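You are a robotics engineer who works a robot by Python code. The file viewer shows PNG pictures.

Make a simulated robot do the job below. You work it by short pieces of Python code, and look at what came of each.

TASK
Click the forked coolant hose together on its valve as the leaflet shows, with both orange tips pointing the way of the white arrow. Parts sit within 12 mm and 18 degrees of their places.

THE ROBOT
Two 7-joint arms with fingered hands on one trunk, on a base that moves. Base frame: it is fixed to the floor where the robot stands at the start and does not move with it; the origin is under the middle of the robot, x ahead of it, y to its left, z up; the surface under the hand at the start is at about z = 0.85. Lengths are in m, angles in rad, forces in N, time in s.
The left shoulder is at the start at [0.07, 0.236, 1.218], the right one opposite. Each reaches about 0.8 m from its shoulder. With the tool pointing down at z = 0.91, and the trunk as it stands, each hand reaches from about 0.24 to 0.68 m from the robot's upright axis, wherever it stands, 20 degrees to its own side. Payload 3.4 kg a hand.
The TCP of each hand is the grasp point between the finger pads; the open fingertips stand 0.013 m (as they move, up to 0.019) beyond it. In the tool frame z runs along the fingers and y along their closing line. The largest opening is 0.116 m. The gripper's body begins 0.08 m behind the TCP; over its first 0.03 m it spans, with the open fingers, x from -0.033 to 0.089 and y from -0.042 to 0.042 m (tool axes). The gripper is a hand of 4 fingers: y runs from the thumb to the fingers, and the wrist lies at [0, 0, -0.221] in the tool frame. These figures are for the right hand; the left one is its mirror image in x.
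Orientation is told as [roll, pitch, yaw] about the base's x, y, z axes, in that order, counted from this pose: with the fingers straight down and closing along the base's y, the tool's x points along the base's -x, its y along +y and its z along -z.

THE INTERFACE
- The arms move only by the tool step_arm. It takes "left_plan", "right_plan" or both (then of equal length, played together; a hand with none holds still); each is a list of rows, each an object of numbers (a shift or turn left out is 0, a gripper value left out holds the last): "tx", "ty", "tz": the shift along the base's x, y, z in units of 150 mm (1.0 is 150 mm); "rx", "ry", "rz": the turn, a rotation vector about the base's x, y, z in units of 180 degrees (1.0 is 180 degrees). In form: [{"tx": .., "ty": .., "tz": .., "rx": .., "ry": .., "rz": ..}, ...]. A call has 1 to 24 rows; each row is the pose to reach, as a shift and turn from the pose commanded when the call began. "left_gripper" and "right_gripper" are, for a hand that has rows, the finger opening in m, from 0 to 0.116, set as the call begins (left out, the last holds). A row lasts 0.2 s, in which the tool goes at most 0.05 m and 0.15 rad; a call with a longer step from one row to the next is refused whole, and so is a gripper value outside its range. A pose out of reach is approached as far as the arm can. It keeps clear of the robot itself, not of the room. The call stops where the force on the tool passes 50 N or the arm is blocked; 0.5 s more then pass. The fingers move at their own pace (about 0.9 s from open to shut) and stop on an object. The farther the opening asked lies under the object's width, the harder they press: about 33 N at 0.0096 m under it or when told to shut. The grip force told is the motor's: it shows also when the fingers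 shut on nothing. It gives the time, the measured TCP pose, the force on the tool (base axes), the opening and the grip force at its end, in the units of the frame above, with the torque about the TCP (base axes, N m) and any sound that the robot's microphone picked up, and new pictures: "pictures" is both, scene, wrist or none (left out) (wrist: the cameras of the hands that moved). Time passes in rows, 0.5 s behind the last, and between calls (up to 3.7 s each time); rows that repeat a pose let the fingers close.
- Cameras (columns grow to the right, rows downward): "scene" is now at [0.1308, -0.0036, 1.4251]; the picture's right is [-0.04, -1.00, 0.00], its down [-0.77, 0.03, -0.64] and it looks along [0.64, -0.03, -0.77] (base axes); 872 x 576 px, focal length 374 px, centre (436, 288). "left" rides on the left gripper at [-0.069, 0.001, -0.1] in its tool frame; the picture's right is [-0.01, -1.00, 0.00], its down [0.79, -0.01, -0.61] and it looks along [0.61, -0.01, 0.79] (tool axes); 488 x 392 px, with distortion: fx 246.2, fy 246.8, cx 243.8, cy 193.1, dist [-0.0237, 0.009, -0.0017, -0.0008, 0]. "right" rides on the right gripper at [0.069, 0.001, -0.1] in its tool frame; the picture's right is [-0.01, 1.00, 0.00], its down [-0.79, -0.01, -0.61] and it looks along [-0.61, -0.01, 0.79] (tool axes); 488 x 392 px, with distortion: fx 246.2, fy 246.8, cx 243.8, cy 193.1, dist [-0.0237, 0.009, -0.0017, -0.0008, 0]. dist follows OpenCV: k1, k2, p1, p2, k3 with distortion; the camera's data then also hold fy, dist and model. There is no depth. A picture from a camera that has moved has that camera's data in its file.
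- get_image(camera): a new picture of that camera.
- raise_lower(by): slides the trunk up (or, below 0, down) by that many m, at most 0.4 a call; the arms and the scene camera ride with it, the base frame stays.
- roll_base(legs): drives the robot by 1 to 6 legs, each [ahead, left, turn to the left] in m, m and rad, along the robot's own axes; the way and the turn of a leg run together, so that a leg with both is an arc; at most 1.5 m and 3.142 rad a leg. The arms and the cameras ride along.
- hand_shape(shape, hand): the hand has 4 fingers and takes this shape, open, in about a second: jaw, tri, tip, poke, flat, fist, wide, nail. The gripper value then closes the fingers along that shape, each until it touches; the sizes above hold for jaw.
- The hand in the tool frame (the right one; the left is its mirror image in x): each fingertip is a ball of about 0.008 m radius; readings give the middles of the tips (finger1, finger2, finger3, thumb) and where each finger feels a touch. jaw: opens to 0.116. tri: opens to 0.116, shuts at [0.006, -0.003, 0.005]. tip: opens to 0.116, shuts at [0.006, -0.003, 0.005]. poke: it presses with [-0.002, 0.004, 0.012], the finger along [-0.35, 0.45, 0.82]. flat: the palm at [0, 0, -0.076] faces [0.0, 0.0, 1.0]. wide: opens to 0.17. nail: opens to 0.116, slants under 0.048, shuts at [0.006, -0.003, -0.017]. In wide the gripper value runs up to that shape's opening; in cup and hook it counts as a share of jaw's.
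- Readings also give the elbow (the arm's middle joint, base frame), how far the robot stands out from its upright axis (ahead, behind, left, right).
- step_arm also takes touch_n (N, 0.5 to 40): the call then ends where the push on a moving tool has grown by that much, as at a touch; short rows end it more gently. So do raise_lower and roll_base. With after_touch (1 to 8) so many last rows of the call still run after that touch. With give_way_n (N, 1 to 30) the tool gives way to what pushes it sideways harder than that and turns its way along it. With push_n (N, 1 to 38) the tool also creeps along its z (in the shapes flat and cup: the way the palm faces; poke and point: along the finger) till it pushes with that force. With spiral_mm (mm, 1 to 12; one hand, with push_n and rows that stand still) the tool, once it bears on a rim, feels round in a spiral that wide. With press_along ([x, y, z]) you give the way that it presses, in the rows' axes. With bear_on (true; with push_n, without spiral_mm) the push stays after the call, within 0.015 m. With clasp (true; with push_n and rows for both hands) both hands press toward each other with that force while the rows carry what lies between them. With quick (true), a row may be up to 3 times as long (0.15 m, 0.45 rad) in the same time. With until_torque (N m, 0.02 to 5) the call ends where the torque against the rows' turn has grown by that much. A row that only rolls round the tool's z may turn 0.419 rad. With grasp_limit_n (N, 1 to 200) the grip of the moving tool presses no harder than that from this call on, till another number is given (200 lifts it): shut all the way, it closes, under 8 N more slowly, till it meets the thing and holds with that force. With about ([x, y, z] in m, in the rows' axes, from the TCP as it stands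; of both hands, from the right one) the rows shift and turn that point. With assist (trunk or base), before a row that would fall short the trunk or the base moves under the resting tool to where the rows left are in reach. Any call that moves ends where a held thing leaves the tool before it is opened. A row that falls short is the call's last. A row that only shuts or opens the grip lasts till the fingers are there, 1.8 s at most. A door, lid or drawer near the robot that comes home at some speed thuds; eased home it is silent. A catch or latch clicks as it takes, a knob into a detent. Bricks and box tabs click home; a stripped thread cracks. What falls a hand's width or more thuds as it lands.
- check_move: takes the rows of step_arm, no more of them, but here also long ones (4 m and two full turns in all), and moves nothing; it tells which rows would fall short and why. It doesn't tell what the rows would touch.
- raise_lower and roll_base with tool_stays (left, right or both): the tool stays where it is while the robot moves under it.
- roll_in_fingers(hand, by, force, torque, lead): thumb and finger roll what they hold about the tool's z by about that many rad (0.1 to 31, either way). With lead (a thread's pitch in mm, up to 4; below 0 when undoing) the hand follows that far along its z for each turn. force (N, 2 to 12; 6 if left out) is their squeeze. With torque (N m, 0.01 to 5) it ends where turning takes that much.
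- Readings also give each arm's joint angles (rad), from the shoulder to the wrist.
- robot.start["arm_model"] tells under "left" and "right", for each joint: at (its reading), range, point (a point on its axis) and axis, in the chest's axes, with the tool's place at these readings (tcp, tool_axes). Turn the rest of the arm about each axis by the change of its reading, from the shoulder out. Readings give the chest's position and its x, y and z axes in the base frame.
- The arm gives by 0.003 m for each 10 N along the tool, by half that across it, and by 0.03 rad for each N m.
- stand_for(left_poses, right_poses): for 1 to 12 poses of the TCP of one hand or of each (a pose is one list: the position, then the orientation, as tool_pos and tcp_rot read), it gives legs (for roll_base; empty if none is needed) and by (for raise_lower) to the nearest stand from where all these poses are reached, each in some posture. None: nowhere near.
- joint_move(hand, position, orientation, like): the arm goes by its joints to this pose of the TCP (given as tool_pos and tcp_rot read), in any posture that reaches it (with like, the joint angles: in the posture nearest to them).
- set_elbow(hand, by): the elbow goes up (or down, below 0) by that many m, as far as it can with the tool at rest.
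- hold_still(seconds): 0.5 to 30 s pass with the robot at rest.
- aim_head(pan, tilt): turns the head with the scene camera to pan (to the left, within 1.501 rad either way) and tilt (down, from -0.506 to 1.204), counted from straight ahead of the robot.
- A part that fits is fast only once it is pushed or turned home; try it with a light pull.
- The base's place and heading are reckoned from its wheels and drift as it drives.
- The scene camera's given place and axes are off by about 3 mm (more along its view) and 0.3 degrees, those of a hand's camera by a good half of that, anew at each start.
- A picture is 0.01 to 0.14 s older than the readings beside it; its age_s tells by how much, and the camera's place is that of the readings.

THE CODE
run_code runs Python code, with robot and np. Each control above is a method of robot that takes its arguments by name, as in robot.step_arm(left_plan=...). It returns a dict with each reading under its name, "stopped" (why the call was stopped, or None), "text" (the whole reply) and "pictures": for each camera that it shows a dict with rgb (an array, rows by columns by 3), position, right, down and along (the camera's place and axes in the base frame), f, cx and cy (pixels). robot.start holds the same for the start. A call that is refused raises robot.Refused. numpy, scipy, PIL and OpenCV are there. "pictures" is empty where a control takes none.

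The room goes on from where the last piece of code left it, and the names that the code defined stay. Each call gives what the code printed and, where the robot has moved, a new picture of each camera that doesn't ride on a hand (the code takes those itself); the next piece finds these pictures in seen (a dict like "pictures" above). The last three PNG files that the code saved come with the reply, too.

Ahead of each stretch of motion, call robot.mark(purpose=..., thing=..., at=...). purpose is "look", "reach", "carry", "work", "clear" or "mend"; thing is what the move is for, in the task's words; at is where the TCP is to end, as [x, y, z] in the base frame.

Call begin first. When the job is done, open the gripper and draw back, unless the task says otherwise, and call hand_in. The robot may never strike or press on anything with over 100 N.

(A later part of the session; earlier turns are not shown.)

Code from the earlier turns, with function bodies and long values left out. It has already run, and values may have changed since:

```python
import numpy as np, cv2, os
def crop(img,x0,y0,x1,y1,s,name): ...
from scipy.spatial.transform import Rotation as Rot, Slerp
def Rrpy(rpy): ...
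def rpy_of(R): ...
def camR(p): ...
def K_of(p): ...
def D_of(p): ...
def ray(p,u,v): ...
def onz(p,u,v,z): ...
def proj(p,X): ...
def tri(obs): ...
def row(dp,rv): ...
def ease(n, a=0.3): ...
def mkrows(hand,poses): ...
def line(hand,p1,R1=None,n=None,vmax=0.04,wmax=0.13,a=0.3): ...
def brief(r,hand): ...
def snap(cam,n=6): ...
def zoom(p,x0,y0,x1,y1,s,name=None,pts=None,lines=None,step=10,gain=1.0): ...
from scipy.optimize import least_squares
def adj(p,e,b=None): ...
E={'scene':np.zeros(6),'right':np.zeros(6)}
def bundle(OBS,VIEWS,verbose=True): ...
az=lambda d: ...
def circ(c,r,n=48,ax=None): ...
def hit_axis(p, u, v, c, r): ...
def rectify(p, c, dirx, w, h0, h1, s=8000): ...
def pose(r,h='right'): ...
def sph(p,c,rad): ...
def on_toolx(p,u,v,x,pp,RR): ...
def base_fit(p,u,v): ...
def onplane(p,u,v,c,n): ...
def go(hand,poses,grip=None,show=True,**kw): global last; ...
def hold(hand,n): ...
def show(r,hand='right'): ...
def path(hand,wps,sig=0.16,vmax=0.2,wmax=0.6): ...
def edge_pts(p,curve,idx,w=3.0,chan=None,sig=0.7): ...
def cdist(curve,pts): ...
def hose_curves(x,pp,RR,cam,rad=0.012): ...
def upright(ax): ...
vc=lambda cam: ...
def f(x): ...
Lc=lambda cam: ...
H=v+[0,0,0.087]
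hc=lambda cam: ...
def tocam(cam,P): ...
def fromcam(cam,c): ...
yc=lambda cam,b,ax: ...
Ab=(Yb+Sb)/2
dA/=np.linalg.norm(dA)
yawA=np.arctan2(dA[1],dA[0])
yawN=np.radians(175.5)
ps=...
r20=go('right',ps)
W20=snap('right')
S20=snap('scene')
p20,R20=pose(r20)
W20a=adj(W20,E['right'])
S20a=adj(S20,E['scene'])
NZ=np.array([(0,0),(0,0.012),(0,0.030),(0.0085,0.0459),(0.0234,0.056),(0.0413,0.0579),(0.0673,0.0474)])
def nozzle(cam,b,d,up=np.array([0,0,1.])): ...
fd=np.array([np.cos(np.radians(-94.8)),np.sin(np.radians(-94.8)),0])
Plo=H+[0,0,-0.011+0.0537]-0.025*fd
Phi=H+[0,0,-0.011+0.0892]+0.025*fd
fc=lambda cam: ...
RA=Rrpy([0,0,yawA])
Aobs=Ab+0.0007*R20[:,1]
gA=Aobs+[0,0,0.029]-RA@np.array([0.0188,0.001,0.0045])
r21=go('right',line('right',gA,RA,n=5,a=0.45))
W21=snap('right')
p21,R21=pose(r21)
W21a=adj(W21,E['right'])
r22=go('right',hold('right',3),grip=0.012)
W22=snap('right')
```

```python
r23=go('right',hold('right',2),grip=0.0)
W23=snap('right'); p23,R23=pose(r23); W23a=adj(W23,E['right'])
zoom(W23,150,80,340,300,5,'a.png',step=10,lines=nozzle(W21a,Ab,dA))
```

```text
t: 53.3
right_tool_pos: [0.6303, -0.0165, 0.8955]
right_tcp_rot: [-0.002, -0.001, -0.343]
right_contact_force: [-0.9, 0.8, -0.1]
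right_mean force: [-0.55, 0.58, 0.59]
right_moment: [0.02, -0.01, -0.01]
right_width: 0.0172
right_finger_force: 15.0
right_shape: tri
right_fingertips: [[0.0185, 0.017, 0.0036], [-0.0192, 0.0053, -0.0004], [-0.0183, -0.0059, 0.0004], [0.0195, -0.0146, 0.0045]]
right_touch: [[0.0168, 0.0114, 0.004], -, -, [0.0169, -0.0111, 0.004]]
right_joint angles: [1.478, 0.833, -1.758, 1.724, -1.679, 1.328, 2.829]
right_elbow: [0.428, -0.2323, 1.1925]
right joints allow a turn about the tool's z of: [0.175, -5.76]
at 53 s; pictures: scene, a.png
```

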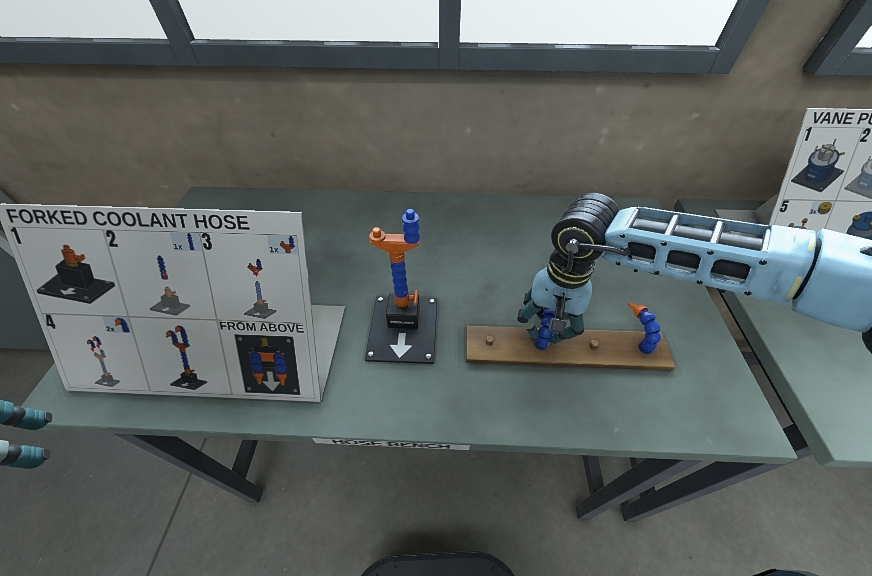

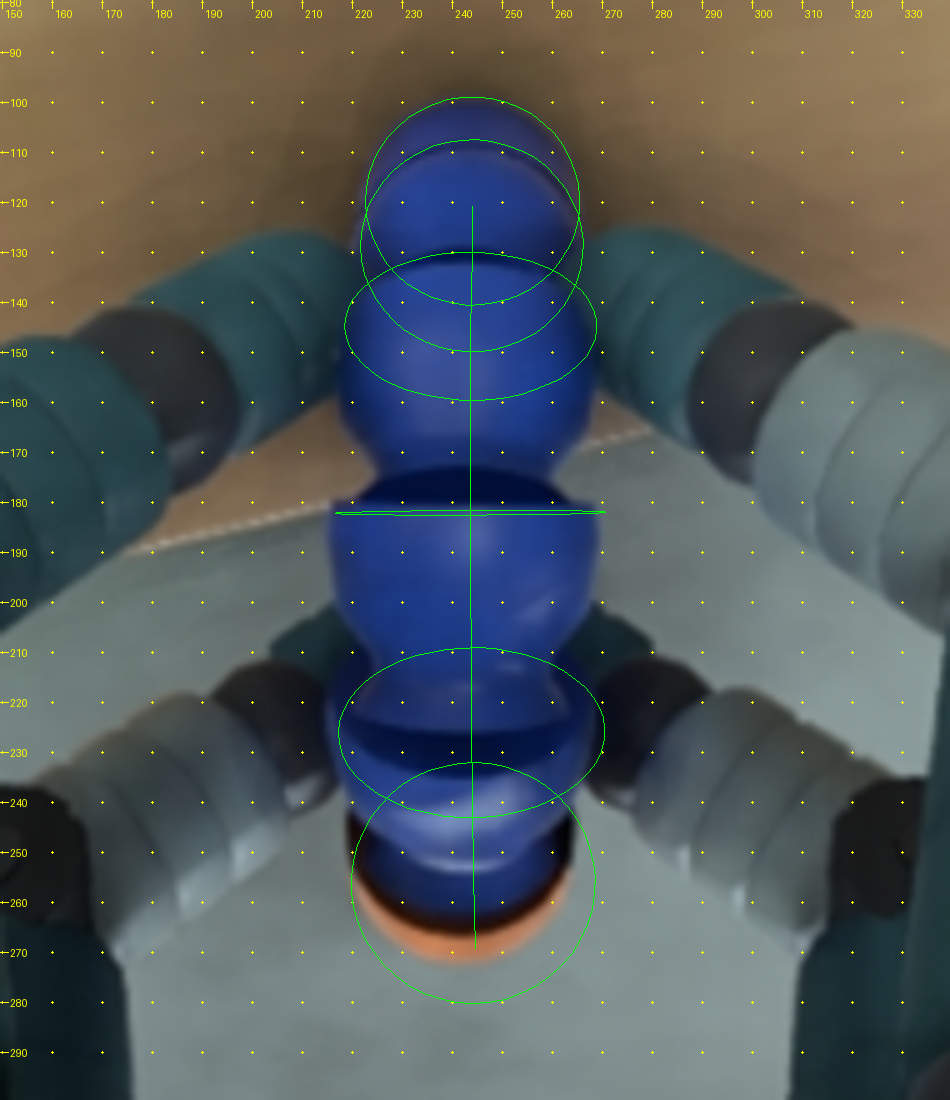

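```python
p=p23; e0=rpy_of(R23)
RN=Rrpy([0,0,yawN]); tN=Plo-RN@np.array([0.0175,0.0005,0.032]); print(tN)
ps=path('right',[([p[0],p[1],0.917],e0,0.05),([p[0],p[1],0.945],e0,0.15),([0.638,0.03,1.06],[0,0,0.65])],wmax=0.68)
print(len(ps),max(Rot.from_matrix(a[1]@b[1].T).magnitude() for a,b in zip(ps[1:],ps[:-1])))
robot.mark(purpose='carry',thing='first bent nozzle',at=(tN-[0,0,0.011]).tolist())
r24=go('right',ps)
W24=snap('right'); S24=snap('scene'); p24,R24=pose(r24); W24a=adj(W24,E['right']); S24a=adj(S24,E['scene'])
zoom(W24,150,80,340,300,5,'a.png',step=10,lines=nozzle(W21a,Ab,dA))
b24=fromcam(W24a,tocam(W21a,Ab)); d24=camR(W24a).T@camR(W21a)@dA; u24=camR(W24a).T@camR(W21a)@np.array([0,0,1.])
uv=proj(S24a,b24)[0]
zoom(S24,uv[0]-60,uv[1]-80,uv[0]+50,uv[1]+20,10,'b.png',gain=1.4,lines=nozzle(S24a,b24,d24,u24))
```

```text
[0.6681 0.2559 1.104 ]
13 0.13323546259580638
t: 56.5
right_tool_pos: [0.6397, 0.0285, 1.0594]
right_tcp_rot: [-0.001, -0.001, 0.649]
right_contact_force: [-1.0, -0.3, 0.1]
right_moment: [0.03, 0.0, -0.01]
right_width: 0.0164
right_finger_force: 14.9
right_shape: tri
right_fingertips: [[0.0193, 0.0157, 0.0039], [-0.0192, 0.0053, -0.0004], [-0.0183, -0.0059, 0.0004], [0.0195, -0.0146, 0.0045]]
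right_touch: [[0.017, 0.0109, 0.0037], -, -, [0.0179, -0.0099, 0.0042]]
right_joint angles: [1.726, 0.717, -1.574, 1.689, -1.445, 1.655, 1.902]
right_elbow: [0.445, -0.2075, 1.2522]
right joints allow a turn about the tool's z of: [1.047, -4.887]
at 57 s; pictures: scene, a.png, b.png
```

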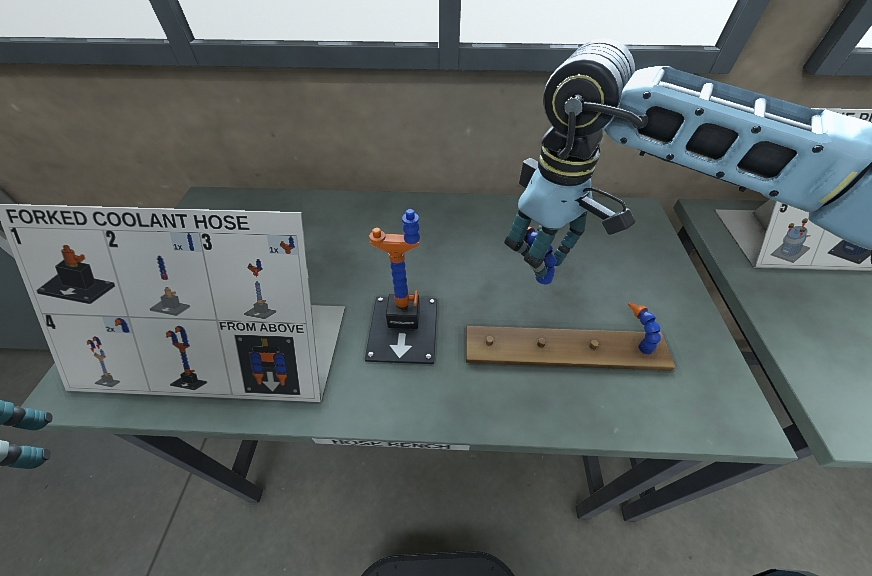

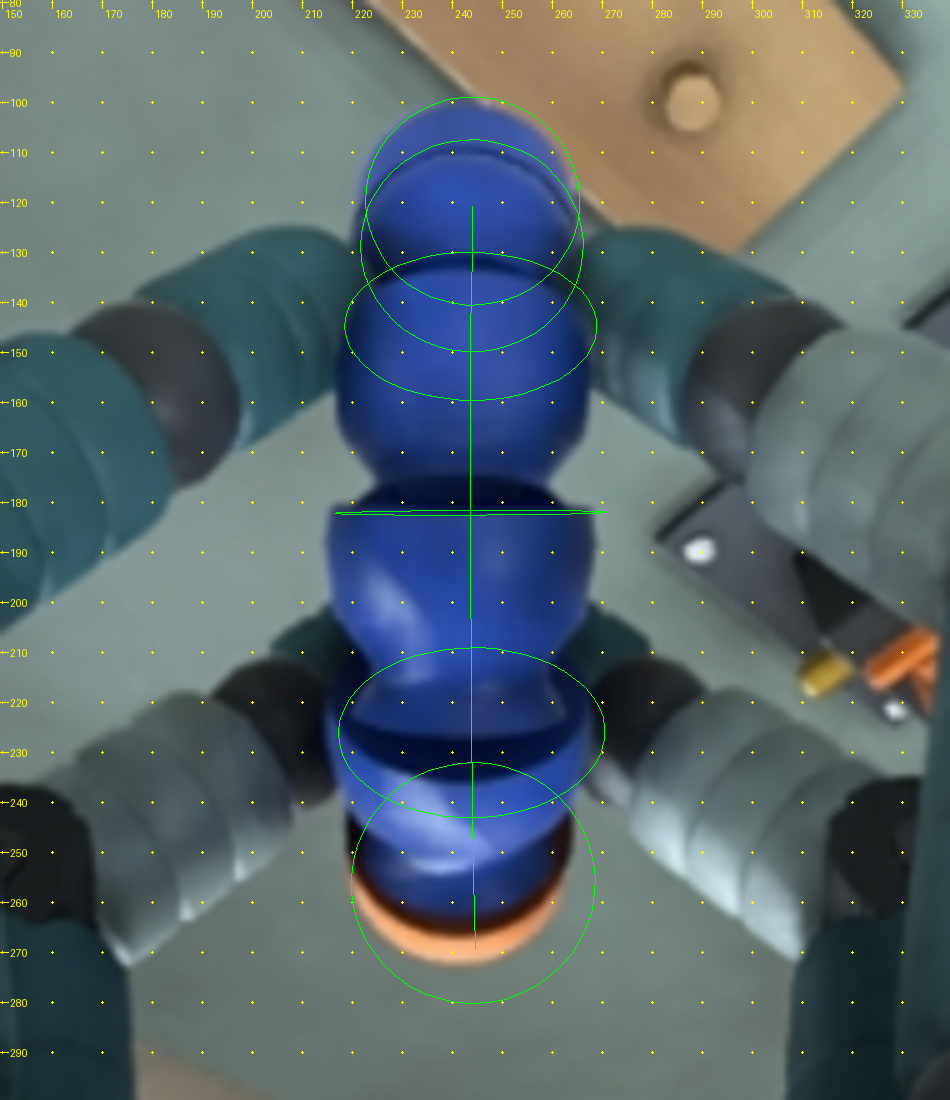

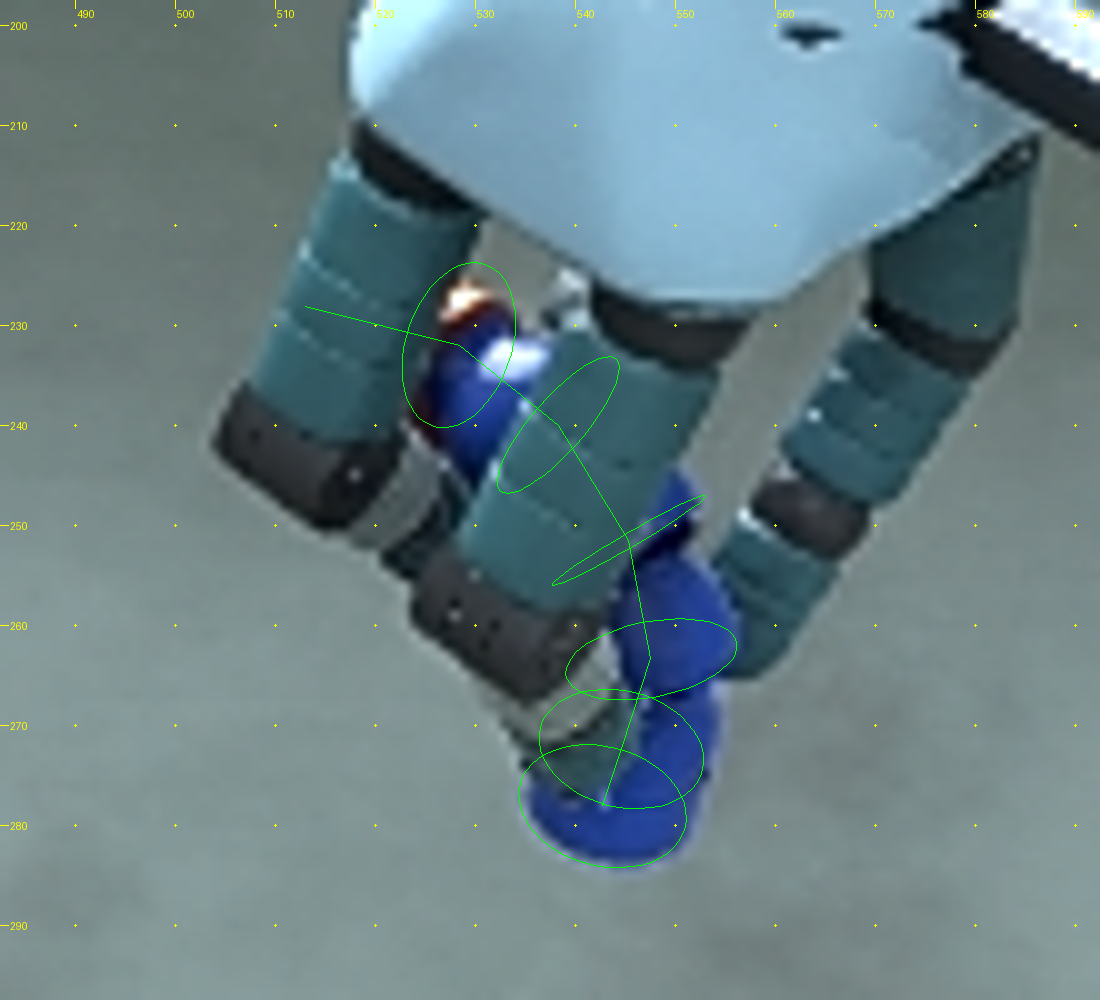

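```python
tN=Plo-RN@np.array([0.0168,0.0003,0.0325]); yawN2=yawN
end=tN+[0,0,0.014]
ps=path('right',[([0.652,0.12,1.16],[0,0,1.85]),([0.664,0.225,1.165],[0,0,2.85]),([tN[0],tN[1],1.155],[0,0,yawN2],0.1),(end,[0,0,yawN2],0.08)],wmax=0.7)
print(len(ps),max(Rot.from_matrix(a[1]@b[1].T).magnitude() for a,b in zip(ps[1:],ps[:-1])))
print(np.array([np.r_[q,rpy_of(R_)[2]] for q,R_ in ps]))
c=robot.check_move(right_plan=mkrows('right',ps))['text']; print(c)
```

```text
23 0.13341887198985627
[[0.64   0.0308 1.062  0.6795]
 [0.6409 0.0373 1.0691 0.7646]
 [0.6422 0.0468 1.0796 0.8896]
 [0.6435 0.057  1.0907 1.0226]
 [0.6449 0.0671 1.1019 1.156 ]
 [0.6463 0.0773 1.113  1.2894]
 [0.6476 0.0875 1.1242 1.4228]
 [0.649  0.0976 1.1354 1.5562]
 [0.6504 0.1079 1.1463 1.6897]
 [0.6518 0.1188 1.1553 1.8231]
 [0.6533 0.1314 1.1598 1.9565]
 [0.6549 0.1452 1.1612 2.0899]
 [0.6565 0.1592 1.1619 2.2233]
 [0.6581 0.1732 1.1625 2.3568]
 [0.6597 0.1872 1.1632 2.4902]
 [0.6613 0.2012 1.1638 2.6236]
 [0.663  0.2156 1.164  2.7562]
 [0.665  0.231  1.1619 2.8845]
 [0.6672 0.2456 1.1558 2.9927]
 [0.6685 0.2538 1.145  3.0497]
 [0.6688 0.2556 1.1317 3.0622]
 [0.6688 0.2557 1.122  3.063 ]
 [0.6688 0.2557 1.1185 3.0631]]
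every row is in reach
right fingertips at the last pose, as now bent (base frame): [[0.686, 0.24, 1.115], [0.649, 0.253, 1.119], [0.65, 0.264, 1.119], [0.688, 0.27, 1.115]]
at 57 s; pictures: scene
```

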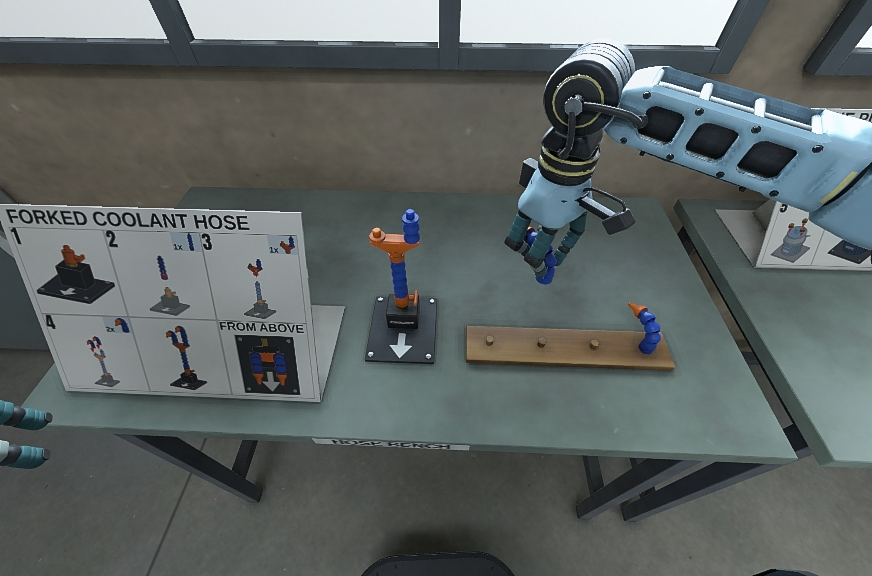

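```python
r25=go('right',ps)
W25=snap('right'); S25=snap('scene'); p25,R25=pose(r25); W25a=adj(W25,E['right']); S25a=adj(S25,E['scene'])
zoom(W25,150,40,350,290,5,'a.png',step=10,lines=nozzle(W21a,Ab,dA)[1:2]+fc(W25a))
b25=fromcam(W25a,tocam(W21a,Ab)); d25=camR(W25a).T@camR(W21a)@dA; u25=camR(W25a).T@camR(W21a)@np.array([0,0,1.])
print(b25,b25-Plo,u25,az(d25))
zoom(S25,335,170,430,270,11,'b.png',gain=1.4,lines=nozzle(S25a,b25,d25,u25)[:2]+fc(S25a))
```

```text
t: 62.3
right_tool_pos: [0.668, 0.2591, 1.119]
right_tcp_rot: [0.005, 0.0, 3.063]
right_contact_force: [0.3, 0.3, -0.6]
right_moment: [0.04, -0.01, 0.02]
right_width: 0.0157
right_finger_force: 23.3
right_shape: tri
right_fingertips: [[0.0193, 0.0157, 0.0039], [-0.0192, 0.0053, -0.0004], [-0.0188, -0.0051, -0.0004], [0.0195, -0.0146, 0.0045]]
right_touch: [[0.0169, 0.0117, 0.0043], [-0.0183, 0.0098, -0.0166], -, [0.0174, -0.0099, 0.004]]
right_joint angles: [1.798, -0.148, -1.491, 0.831, -1.438, 1.756, -0.487]
right_elbow: [0.4813, 0.0214, 1.2811]
right joints allow a turn about the tool's z of: [3.491, -2.443]
[0.6859 0.2573 1.088 ] [0.0004 0.0032 0.0159] [-0.0071  0.0092  1.    ] 175.3306996609076
at 62 s; pictures: scene, a.png, b.png
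```

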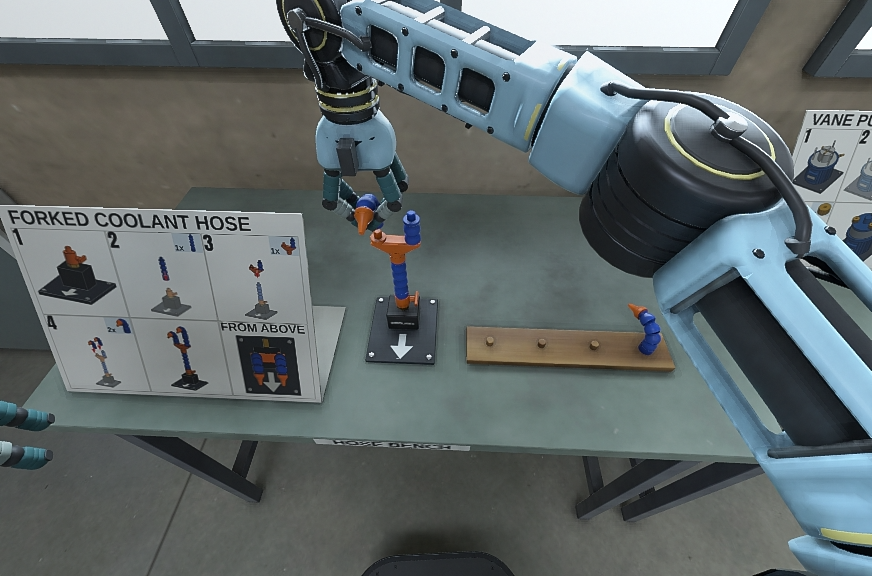

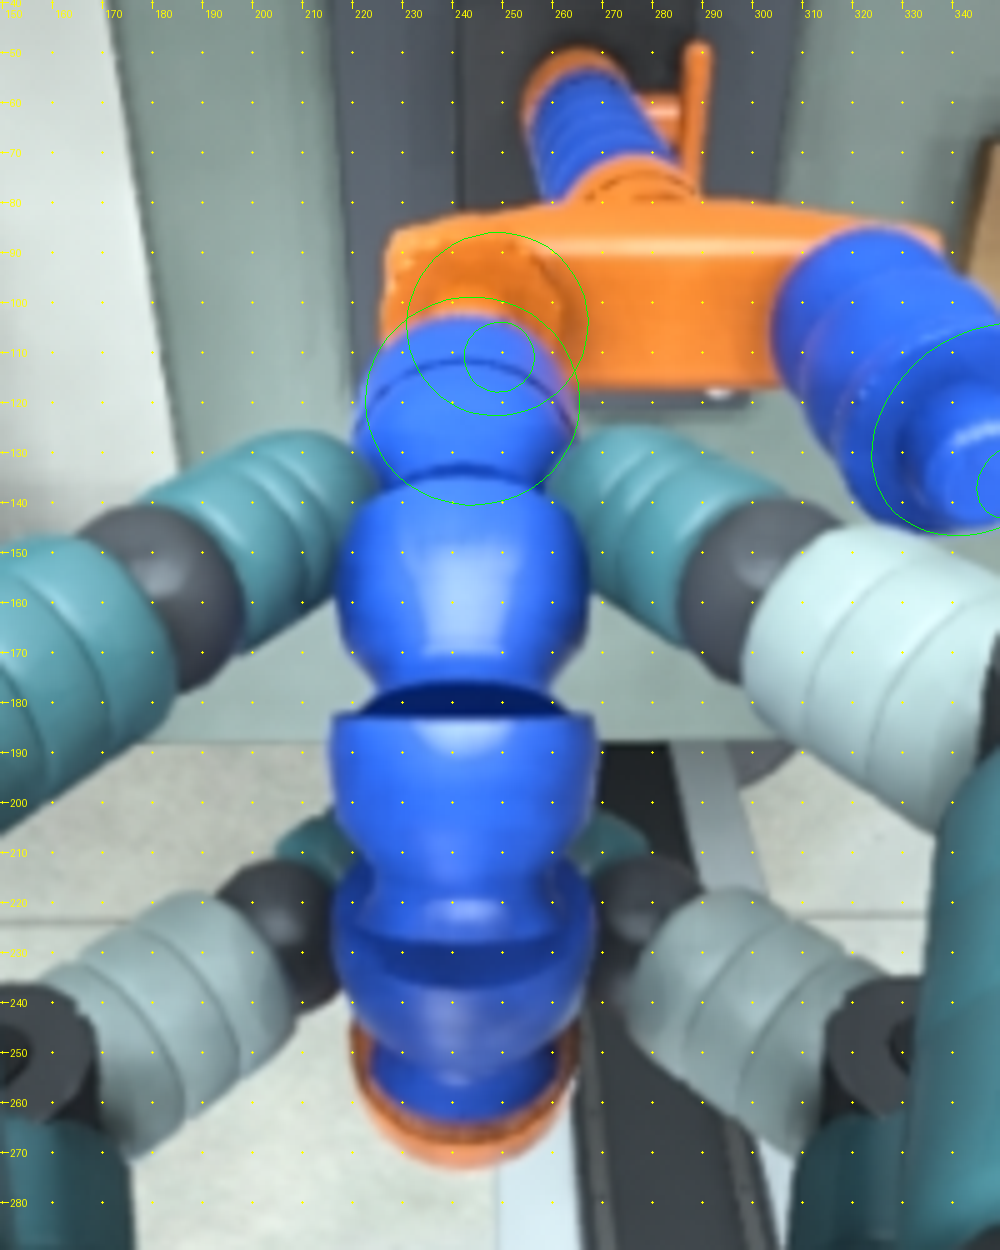

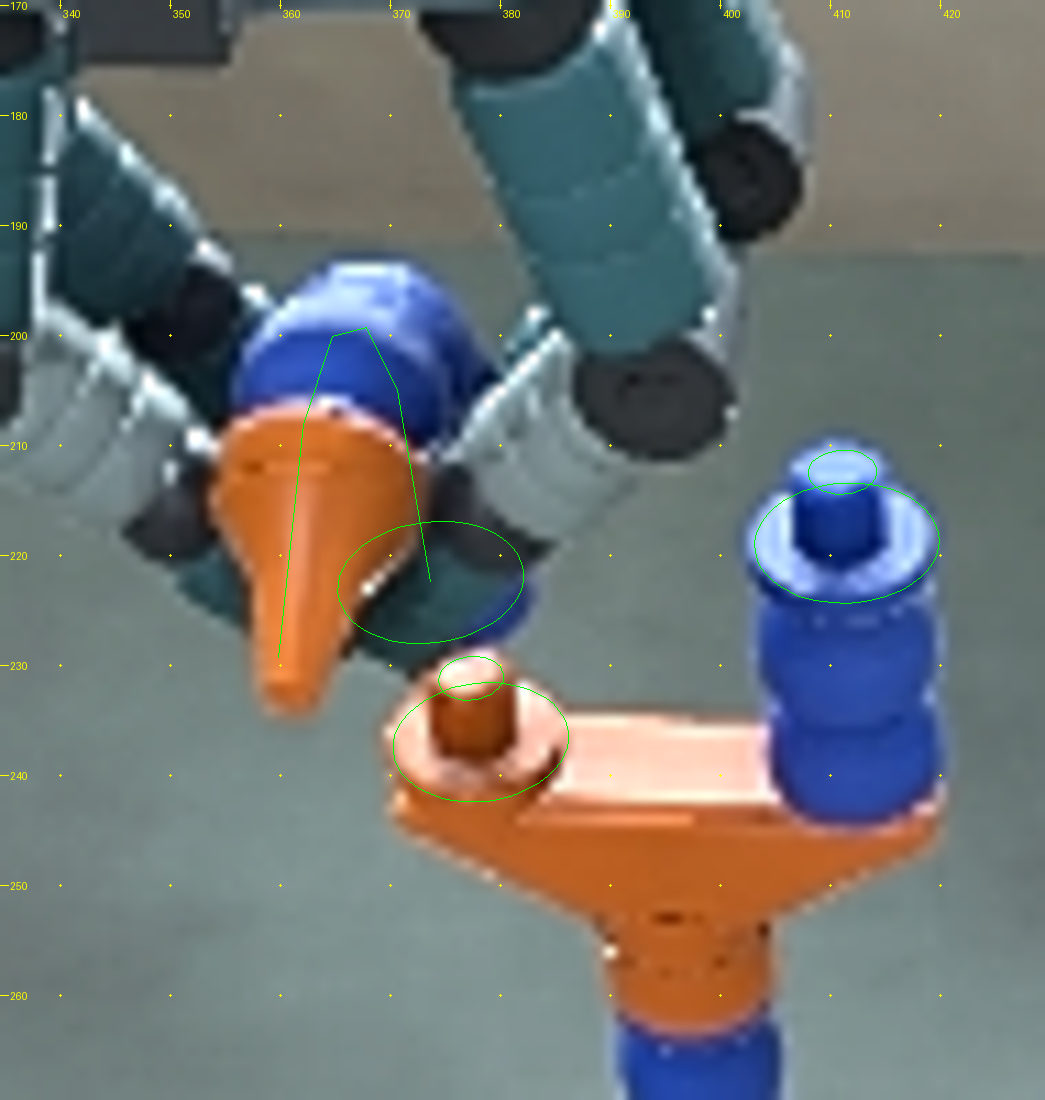

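```python
def contrast(p,ch=1,lo=None,hi=None):
    g=p['rgb'].astype(float)@np.array(ch if not np.isscalar(ch) else np.eye(3)[ch]); 
    g=np.clip((g-lo)/(hi-lo),0,1)*255; return np.repeat(g[...,None],3,2).astype(np.uint8)
zoom(W25,215,70,290,140,14,'a.png',step=5)
zoom(W25,295,75,385,160,12,'b.png',step=5)
zoom(contrast(W25,[0.5,1,0],150,330),215,70,290,140,14,'c.png',step=5)
```

```text
at 62 s; pictures: a.png, b.png, c.png
```

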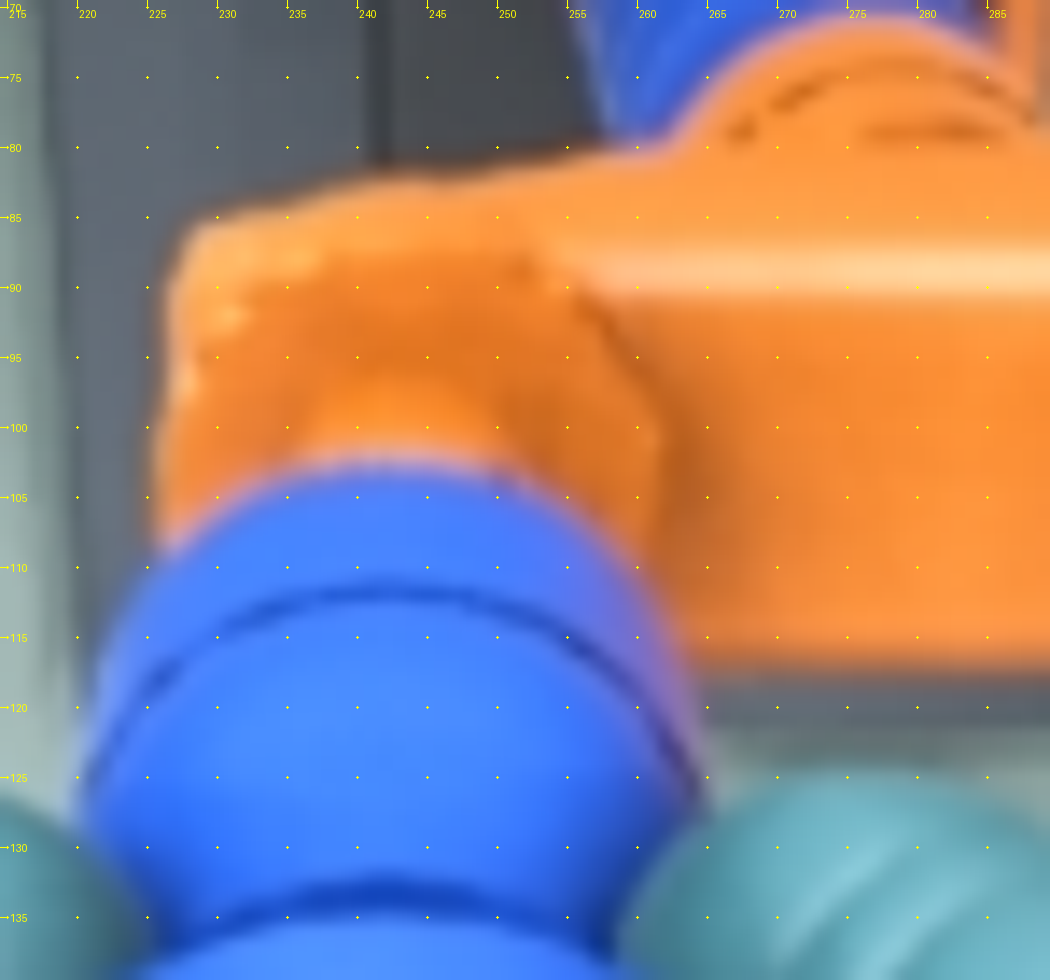

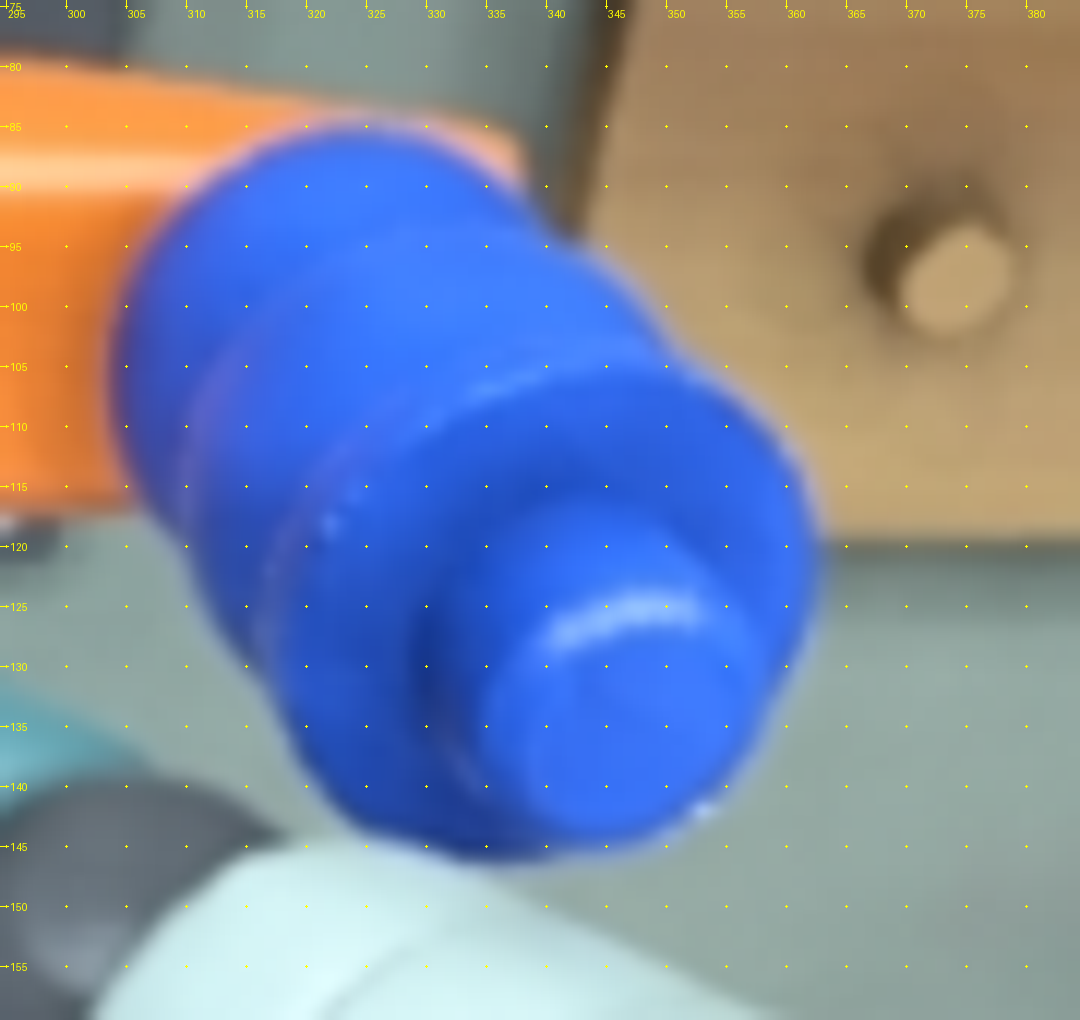

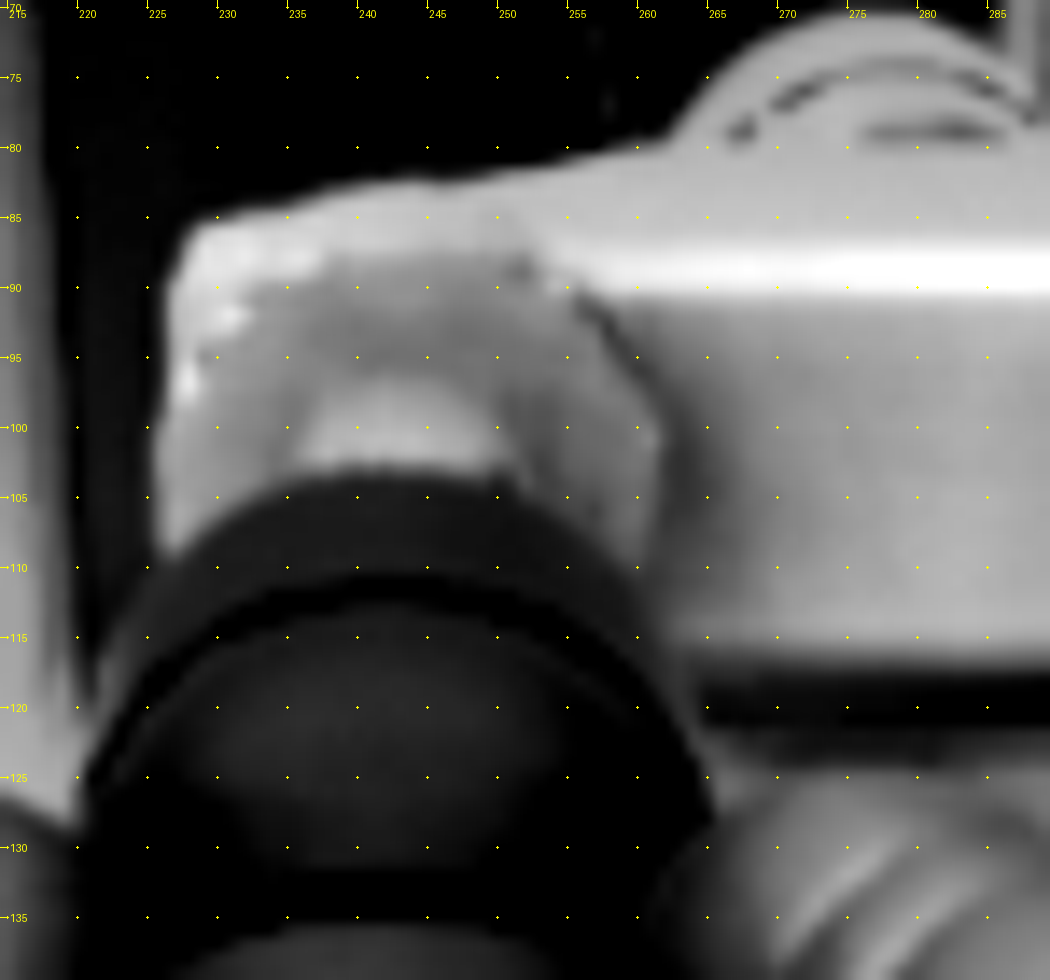

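```python
def shift(cam,t): q=dict(cam); q['position']=cam['position']+np.array(t); return q
def register(cam,feats):
    # feats: list of (centre, radius, edge points)
    f=lambda t:np.concatenate([cdist(proj(shift(cam,t),circ(c,r_,96)),np.array(m,float)) for c,r_,m in feats]+[np.array(t)/0.006])
    s=least_squares(f,np.zeros(3),x_scale=0.001); print('camera shift',s.x,'res',s.fun[:-3].round(1)); return shift(cam,s.x)
dz=np.array([0,0,0.011])
feats=[(Plo-dz,0.0115,[(225.4,103),(261.5,102),(243.5,86.8),(256,91),(230.5,92)]),
       (Phi-dz,0.0115,[(362.7,121),(358,110.3),(347,105),(334,146.3),(323,142.5),(359,134),(327,113)]),
       (Phi,0.0042,[(338.2,137),(344,144),(356.5,133),(348,126.6)]),
       (H-dz,0.0117,[(277,70.8),(266,75.2),(286,74)])]
W25b=register(W25a,feats)
def nozfit(Wref,bref,dref,obs_ref,obs_new):
    # features on the nozzle, given as (s,h) guesses; returns the nozzle's pose in camera axes
    n=np.cross([0,0,1.],dref); P3=[]
    for (s_,h_),(u,v_) in zip(FEAT,obs_ref):
        c=tocam(Wref,bref+s_*dref+[0,0,h_]); P3.append(tocam(Wref,Wref['position']+ray(Wref,u,v_)*np.linalg.norm(c)))
    P3=np.array(P3); b=tocam(Wref,bref); piv=tocam(Wref,bref+[0,0,0.028]); I=dict(Wref,position=np.zeros(3),right=np.eye(3)[0],down=np.eye(3)[1],along=np.eye(3)[2])
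    up=camR(Wref)@np.array([0,0,1.])
    T=lambda x,Q:(Q-piv)@Rot.from_rotvec(x[3:]).as_matrix().T+piv+x[:3]
    f=lambda x:np.r_[(proj(I,T(x,P3))-np.array(obs_new)).ravel()/0.35,(x[:3]@up-0.0005)/0.001,x[:3]/0.005,x[3:]/0.1]
    s=least_squares(f,np.zeros(6),x_scale=0.001); x=s.x; Rm=Rot.from_rotvec(x[3:]).as_matrix()
    print('in-hand shift (world axes at pick)',camR(Wref).T@x[:3],'turn',camR(Wref).T@x[3:],'res',(s.fun[:2*len(P3)]*0.35).round(1))
    return T(x,b),Rm@up,Rm@camR(Wref)@dref
FEAT=[(-0.0117,0),(-0.0115,0.012),(-0.009,0.034),(0.0075,0.044),(0.0075,0.044),(0.021,0.066),(0.046,0.064)]
zoom(W21,205,90,285,280,7,'a.png',step=5,gain=1.6); zoom(W25,205,90,285,280,7,'b.png',step=5,gain=0.9)
```

```text
camera shift [-0.0002 -0.0033 -0.0003] res [ 0.3 -0.2 -0.5  0.1  0.1 -0.1 -0.8 -0.4 -0.7 -0.2  0.4 -0.8  0.2  0.2  0.5  1.   0.1  0.4  0.1]
at 62 s; pictures: a.png, b.png
```

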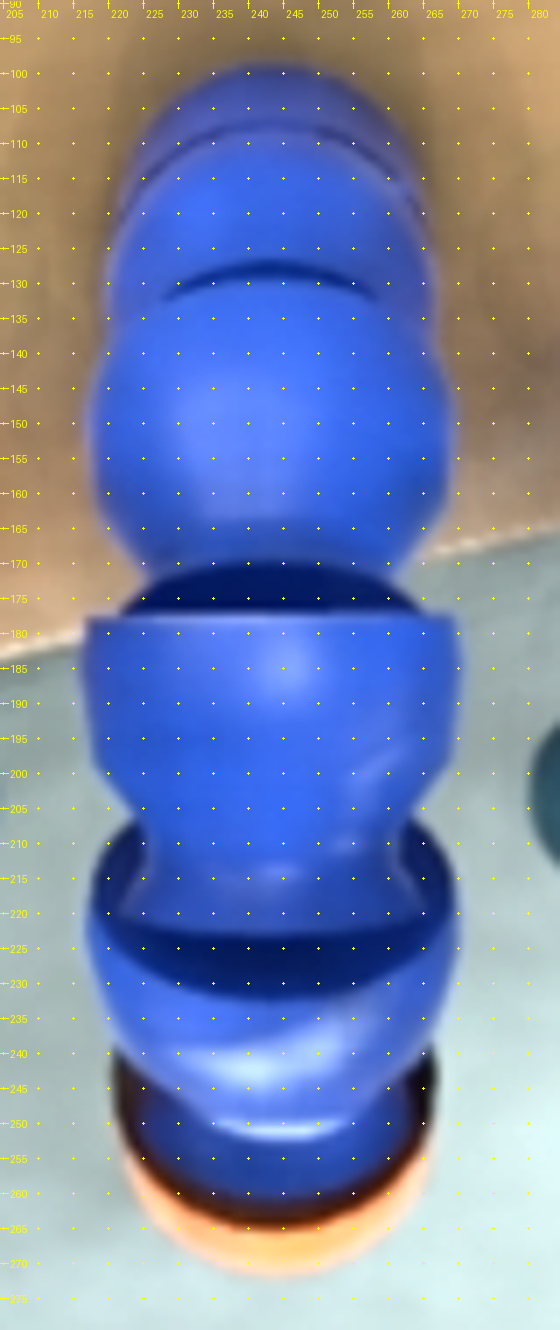

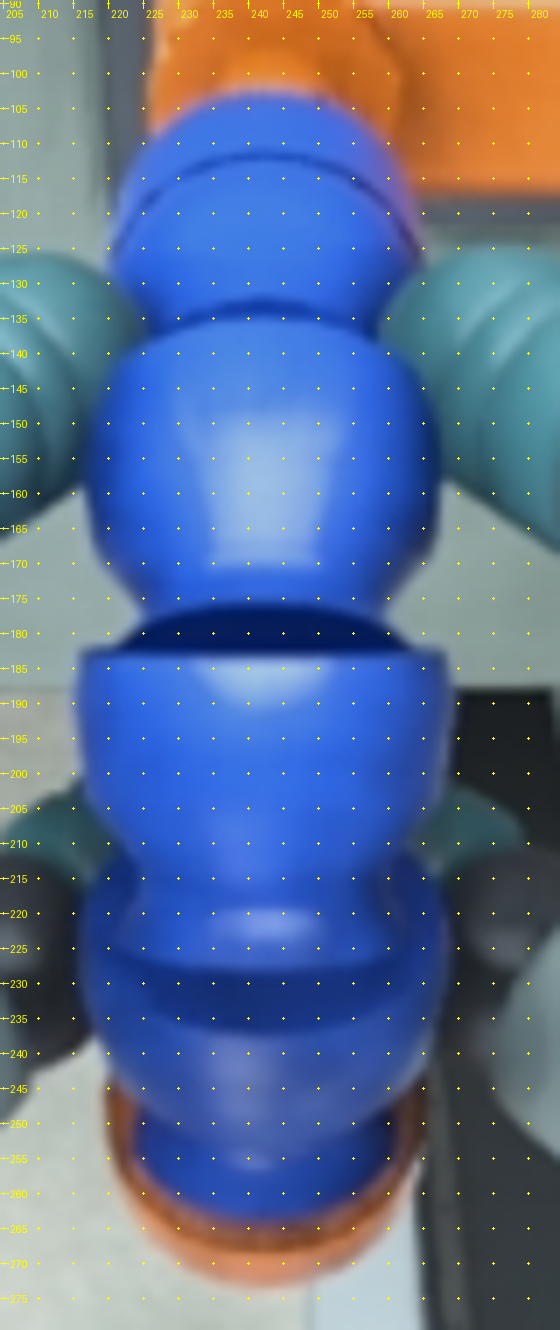

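```python
ref=[(243.3,98.5),(243.2,107.2),(243.2,129.2),(216.6,177.9),(269.8,177.4),(243.6,232.4),(244.1,271.7)]
new=[(242.2,102.6),(242.1,111.7),(241.9,134.7),(215.7,182.9),(268.6,182.7),(242.3,237.3),(242.4,273.4)]
cb,cu,cd=nozfit(W21a,Ab,dA,ref,new)
b25=fromcam(W25b,cb); u25=camR(W25b).T@cu; d25=camR(W25b).T@cd
print('socket',b25,'diff',b25-Plo,'up',u25,'az',az(d25))
print('cam in tool',R25.T@(W25['position']-p25))
```

```text
in-hand shift (world axes at pick) [ 0.0021 -0.0014 -0.0001] turn [ 0.0024  0.0207 -0.0079] res [-0.  -0.3  0.  -0.   0.3  0.4  0.1 -0.  -0.5 -0.1 -0.  -0.3  0.1  0.4]
socket [0.6839 0.2548 1.0875] diff [-0.0016  0.0008  0.0155] up [-0.0278  0.0061  0.9997] az 174.88270156881327
cam in tool [ 0.0675  0.0001 -0.1009]
at 62 s; pictures: none, as the robot has not moved
```

```python
def insert_rows(p,R,b,up,peg,dyaw,extra=0.004):
    U=Rot.from_rotvec([0,0,dyaw]).as_matrix()@upright(up); rv=Rot.from_matrix(U).as_rotvec()
    gap=b[2]-peg[2]; dzs=[0.001,0.004]
    while dzs[-1]<gap+0.011+extra-1e-4: dzs.append(min(gap+0.011+extra,dzs[-1]+(0.004 if dzs[-1]<gap-0.005 else 0.003 if dzs[-1]<gap+0.006 else 0.002)))
    ps=[]
    for i,dz_ in enumerate(dzs):
        a=0.5 if i==0 else 1; Ua=Rot.from_rotvec(a*rv).as_matrix()
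        ps.append((b+a*(peg-b)*[1,1,0]-[0,0,dz_]+Ua@(p-b),Ua@R))
    return ps
ps=insert_rows(p25,R25,b25,u25,Plo,np.radians(175.4-az(d25))); print(len(ps),ps[-1][0],rpy_of(ps[-1][1]))
robot.mark(purpose='work',thing='first bent nozzle onto the fork',at=(ps[-1][0]+[0,-0.003,0.003]).tolist())
r26=go('right',ps,touch_n=5)
W26=snap('right'); S26=snap('scene'); p26,R26=pose(r26); W26a=adj(W26,E['right']); S26a=adj(S26,E['scene'])
print('travel',p26-p25)
zoom(W26,150,40,380,290,5,'a.png',step=10,lines=fc(W26a))
zoom(S26,335,170,430,270,11,'b.png',gain=1.4,lines=fc(S26a))
```

```text
12 [0.6705 0.258  1.0889] [ 0.0011 -0.0282  3.0721]
t: 64.7
right_tool_pos: [0.6699, 0.2557, 1.0968]
right_tcp_rot: [0.0, -0.027, 3.073]
right_contact_force: [-0.3, 1.6, -0.5]
right_moment: [0.02, 0.0, 0.06]
right_width: 0.016
right_finger_force: 33.0
right_shape: tri
right_fingertips: [[0.019, 0.015, 0.0035], [-0.0192, 0.0046, -0.0006], [-0.0188, -0.0051, -0.0004], [0.0191, -0.0136, 0.0033]]
right_touch: [[0.0164, 0.0111, 0.0046], [-0.0181, 0.0101, -0.0169], -, [0.0176, -0.0091, 0.0032]]
right_joint angles: [1.756, -0.143, -1.501, 0.82, -1.44, 1.735, -0.518]
right_elbow: [0.4805, 0.0191, 1.2707]
right joints allow a turn about the tool's z of: [3.491, -2.443]
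stopped in row 10 (right hand): the force on the tool changed by as much as was asked; the commanded pose now lies on the row's line, as far along as the tool got
travel [ 0.0019 -0.0034 -0.0222]
at 65 s; pictures: scene, a.png, b.png
```

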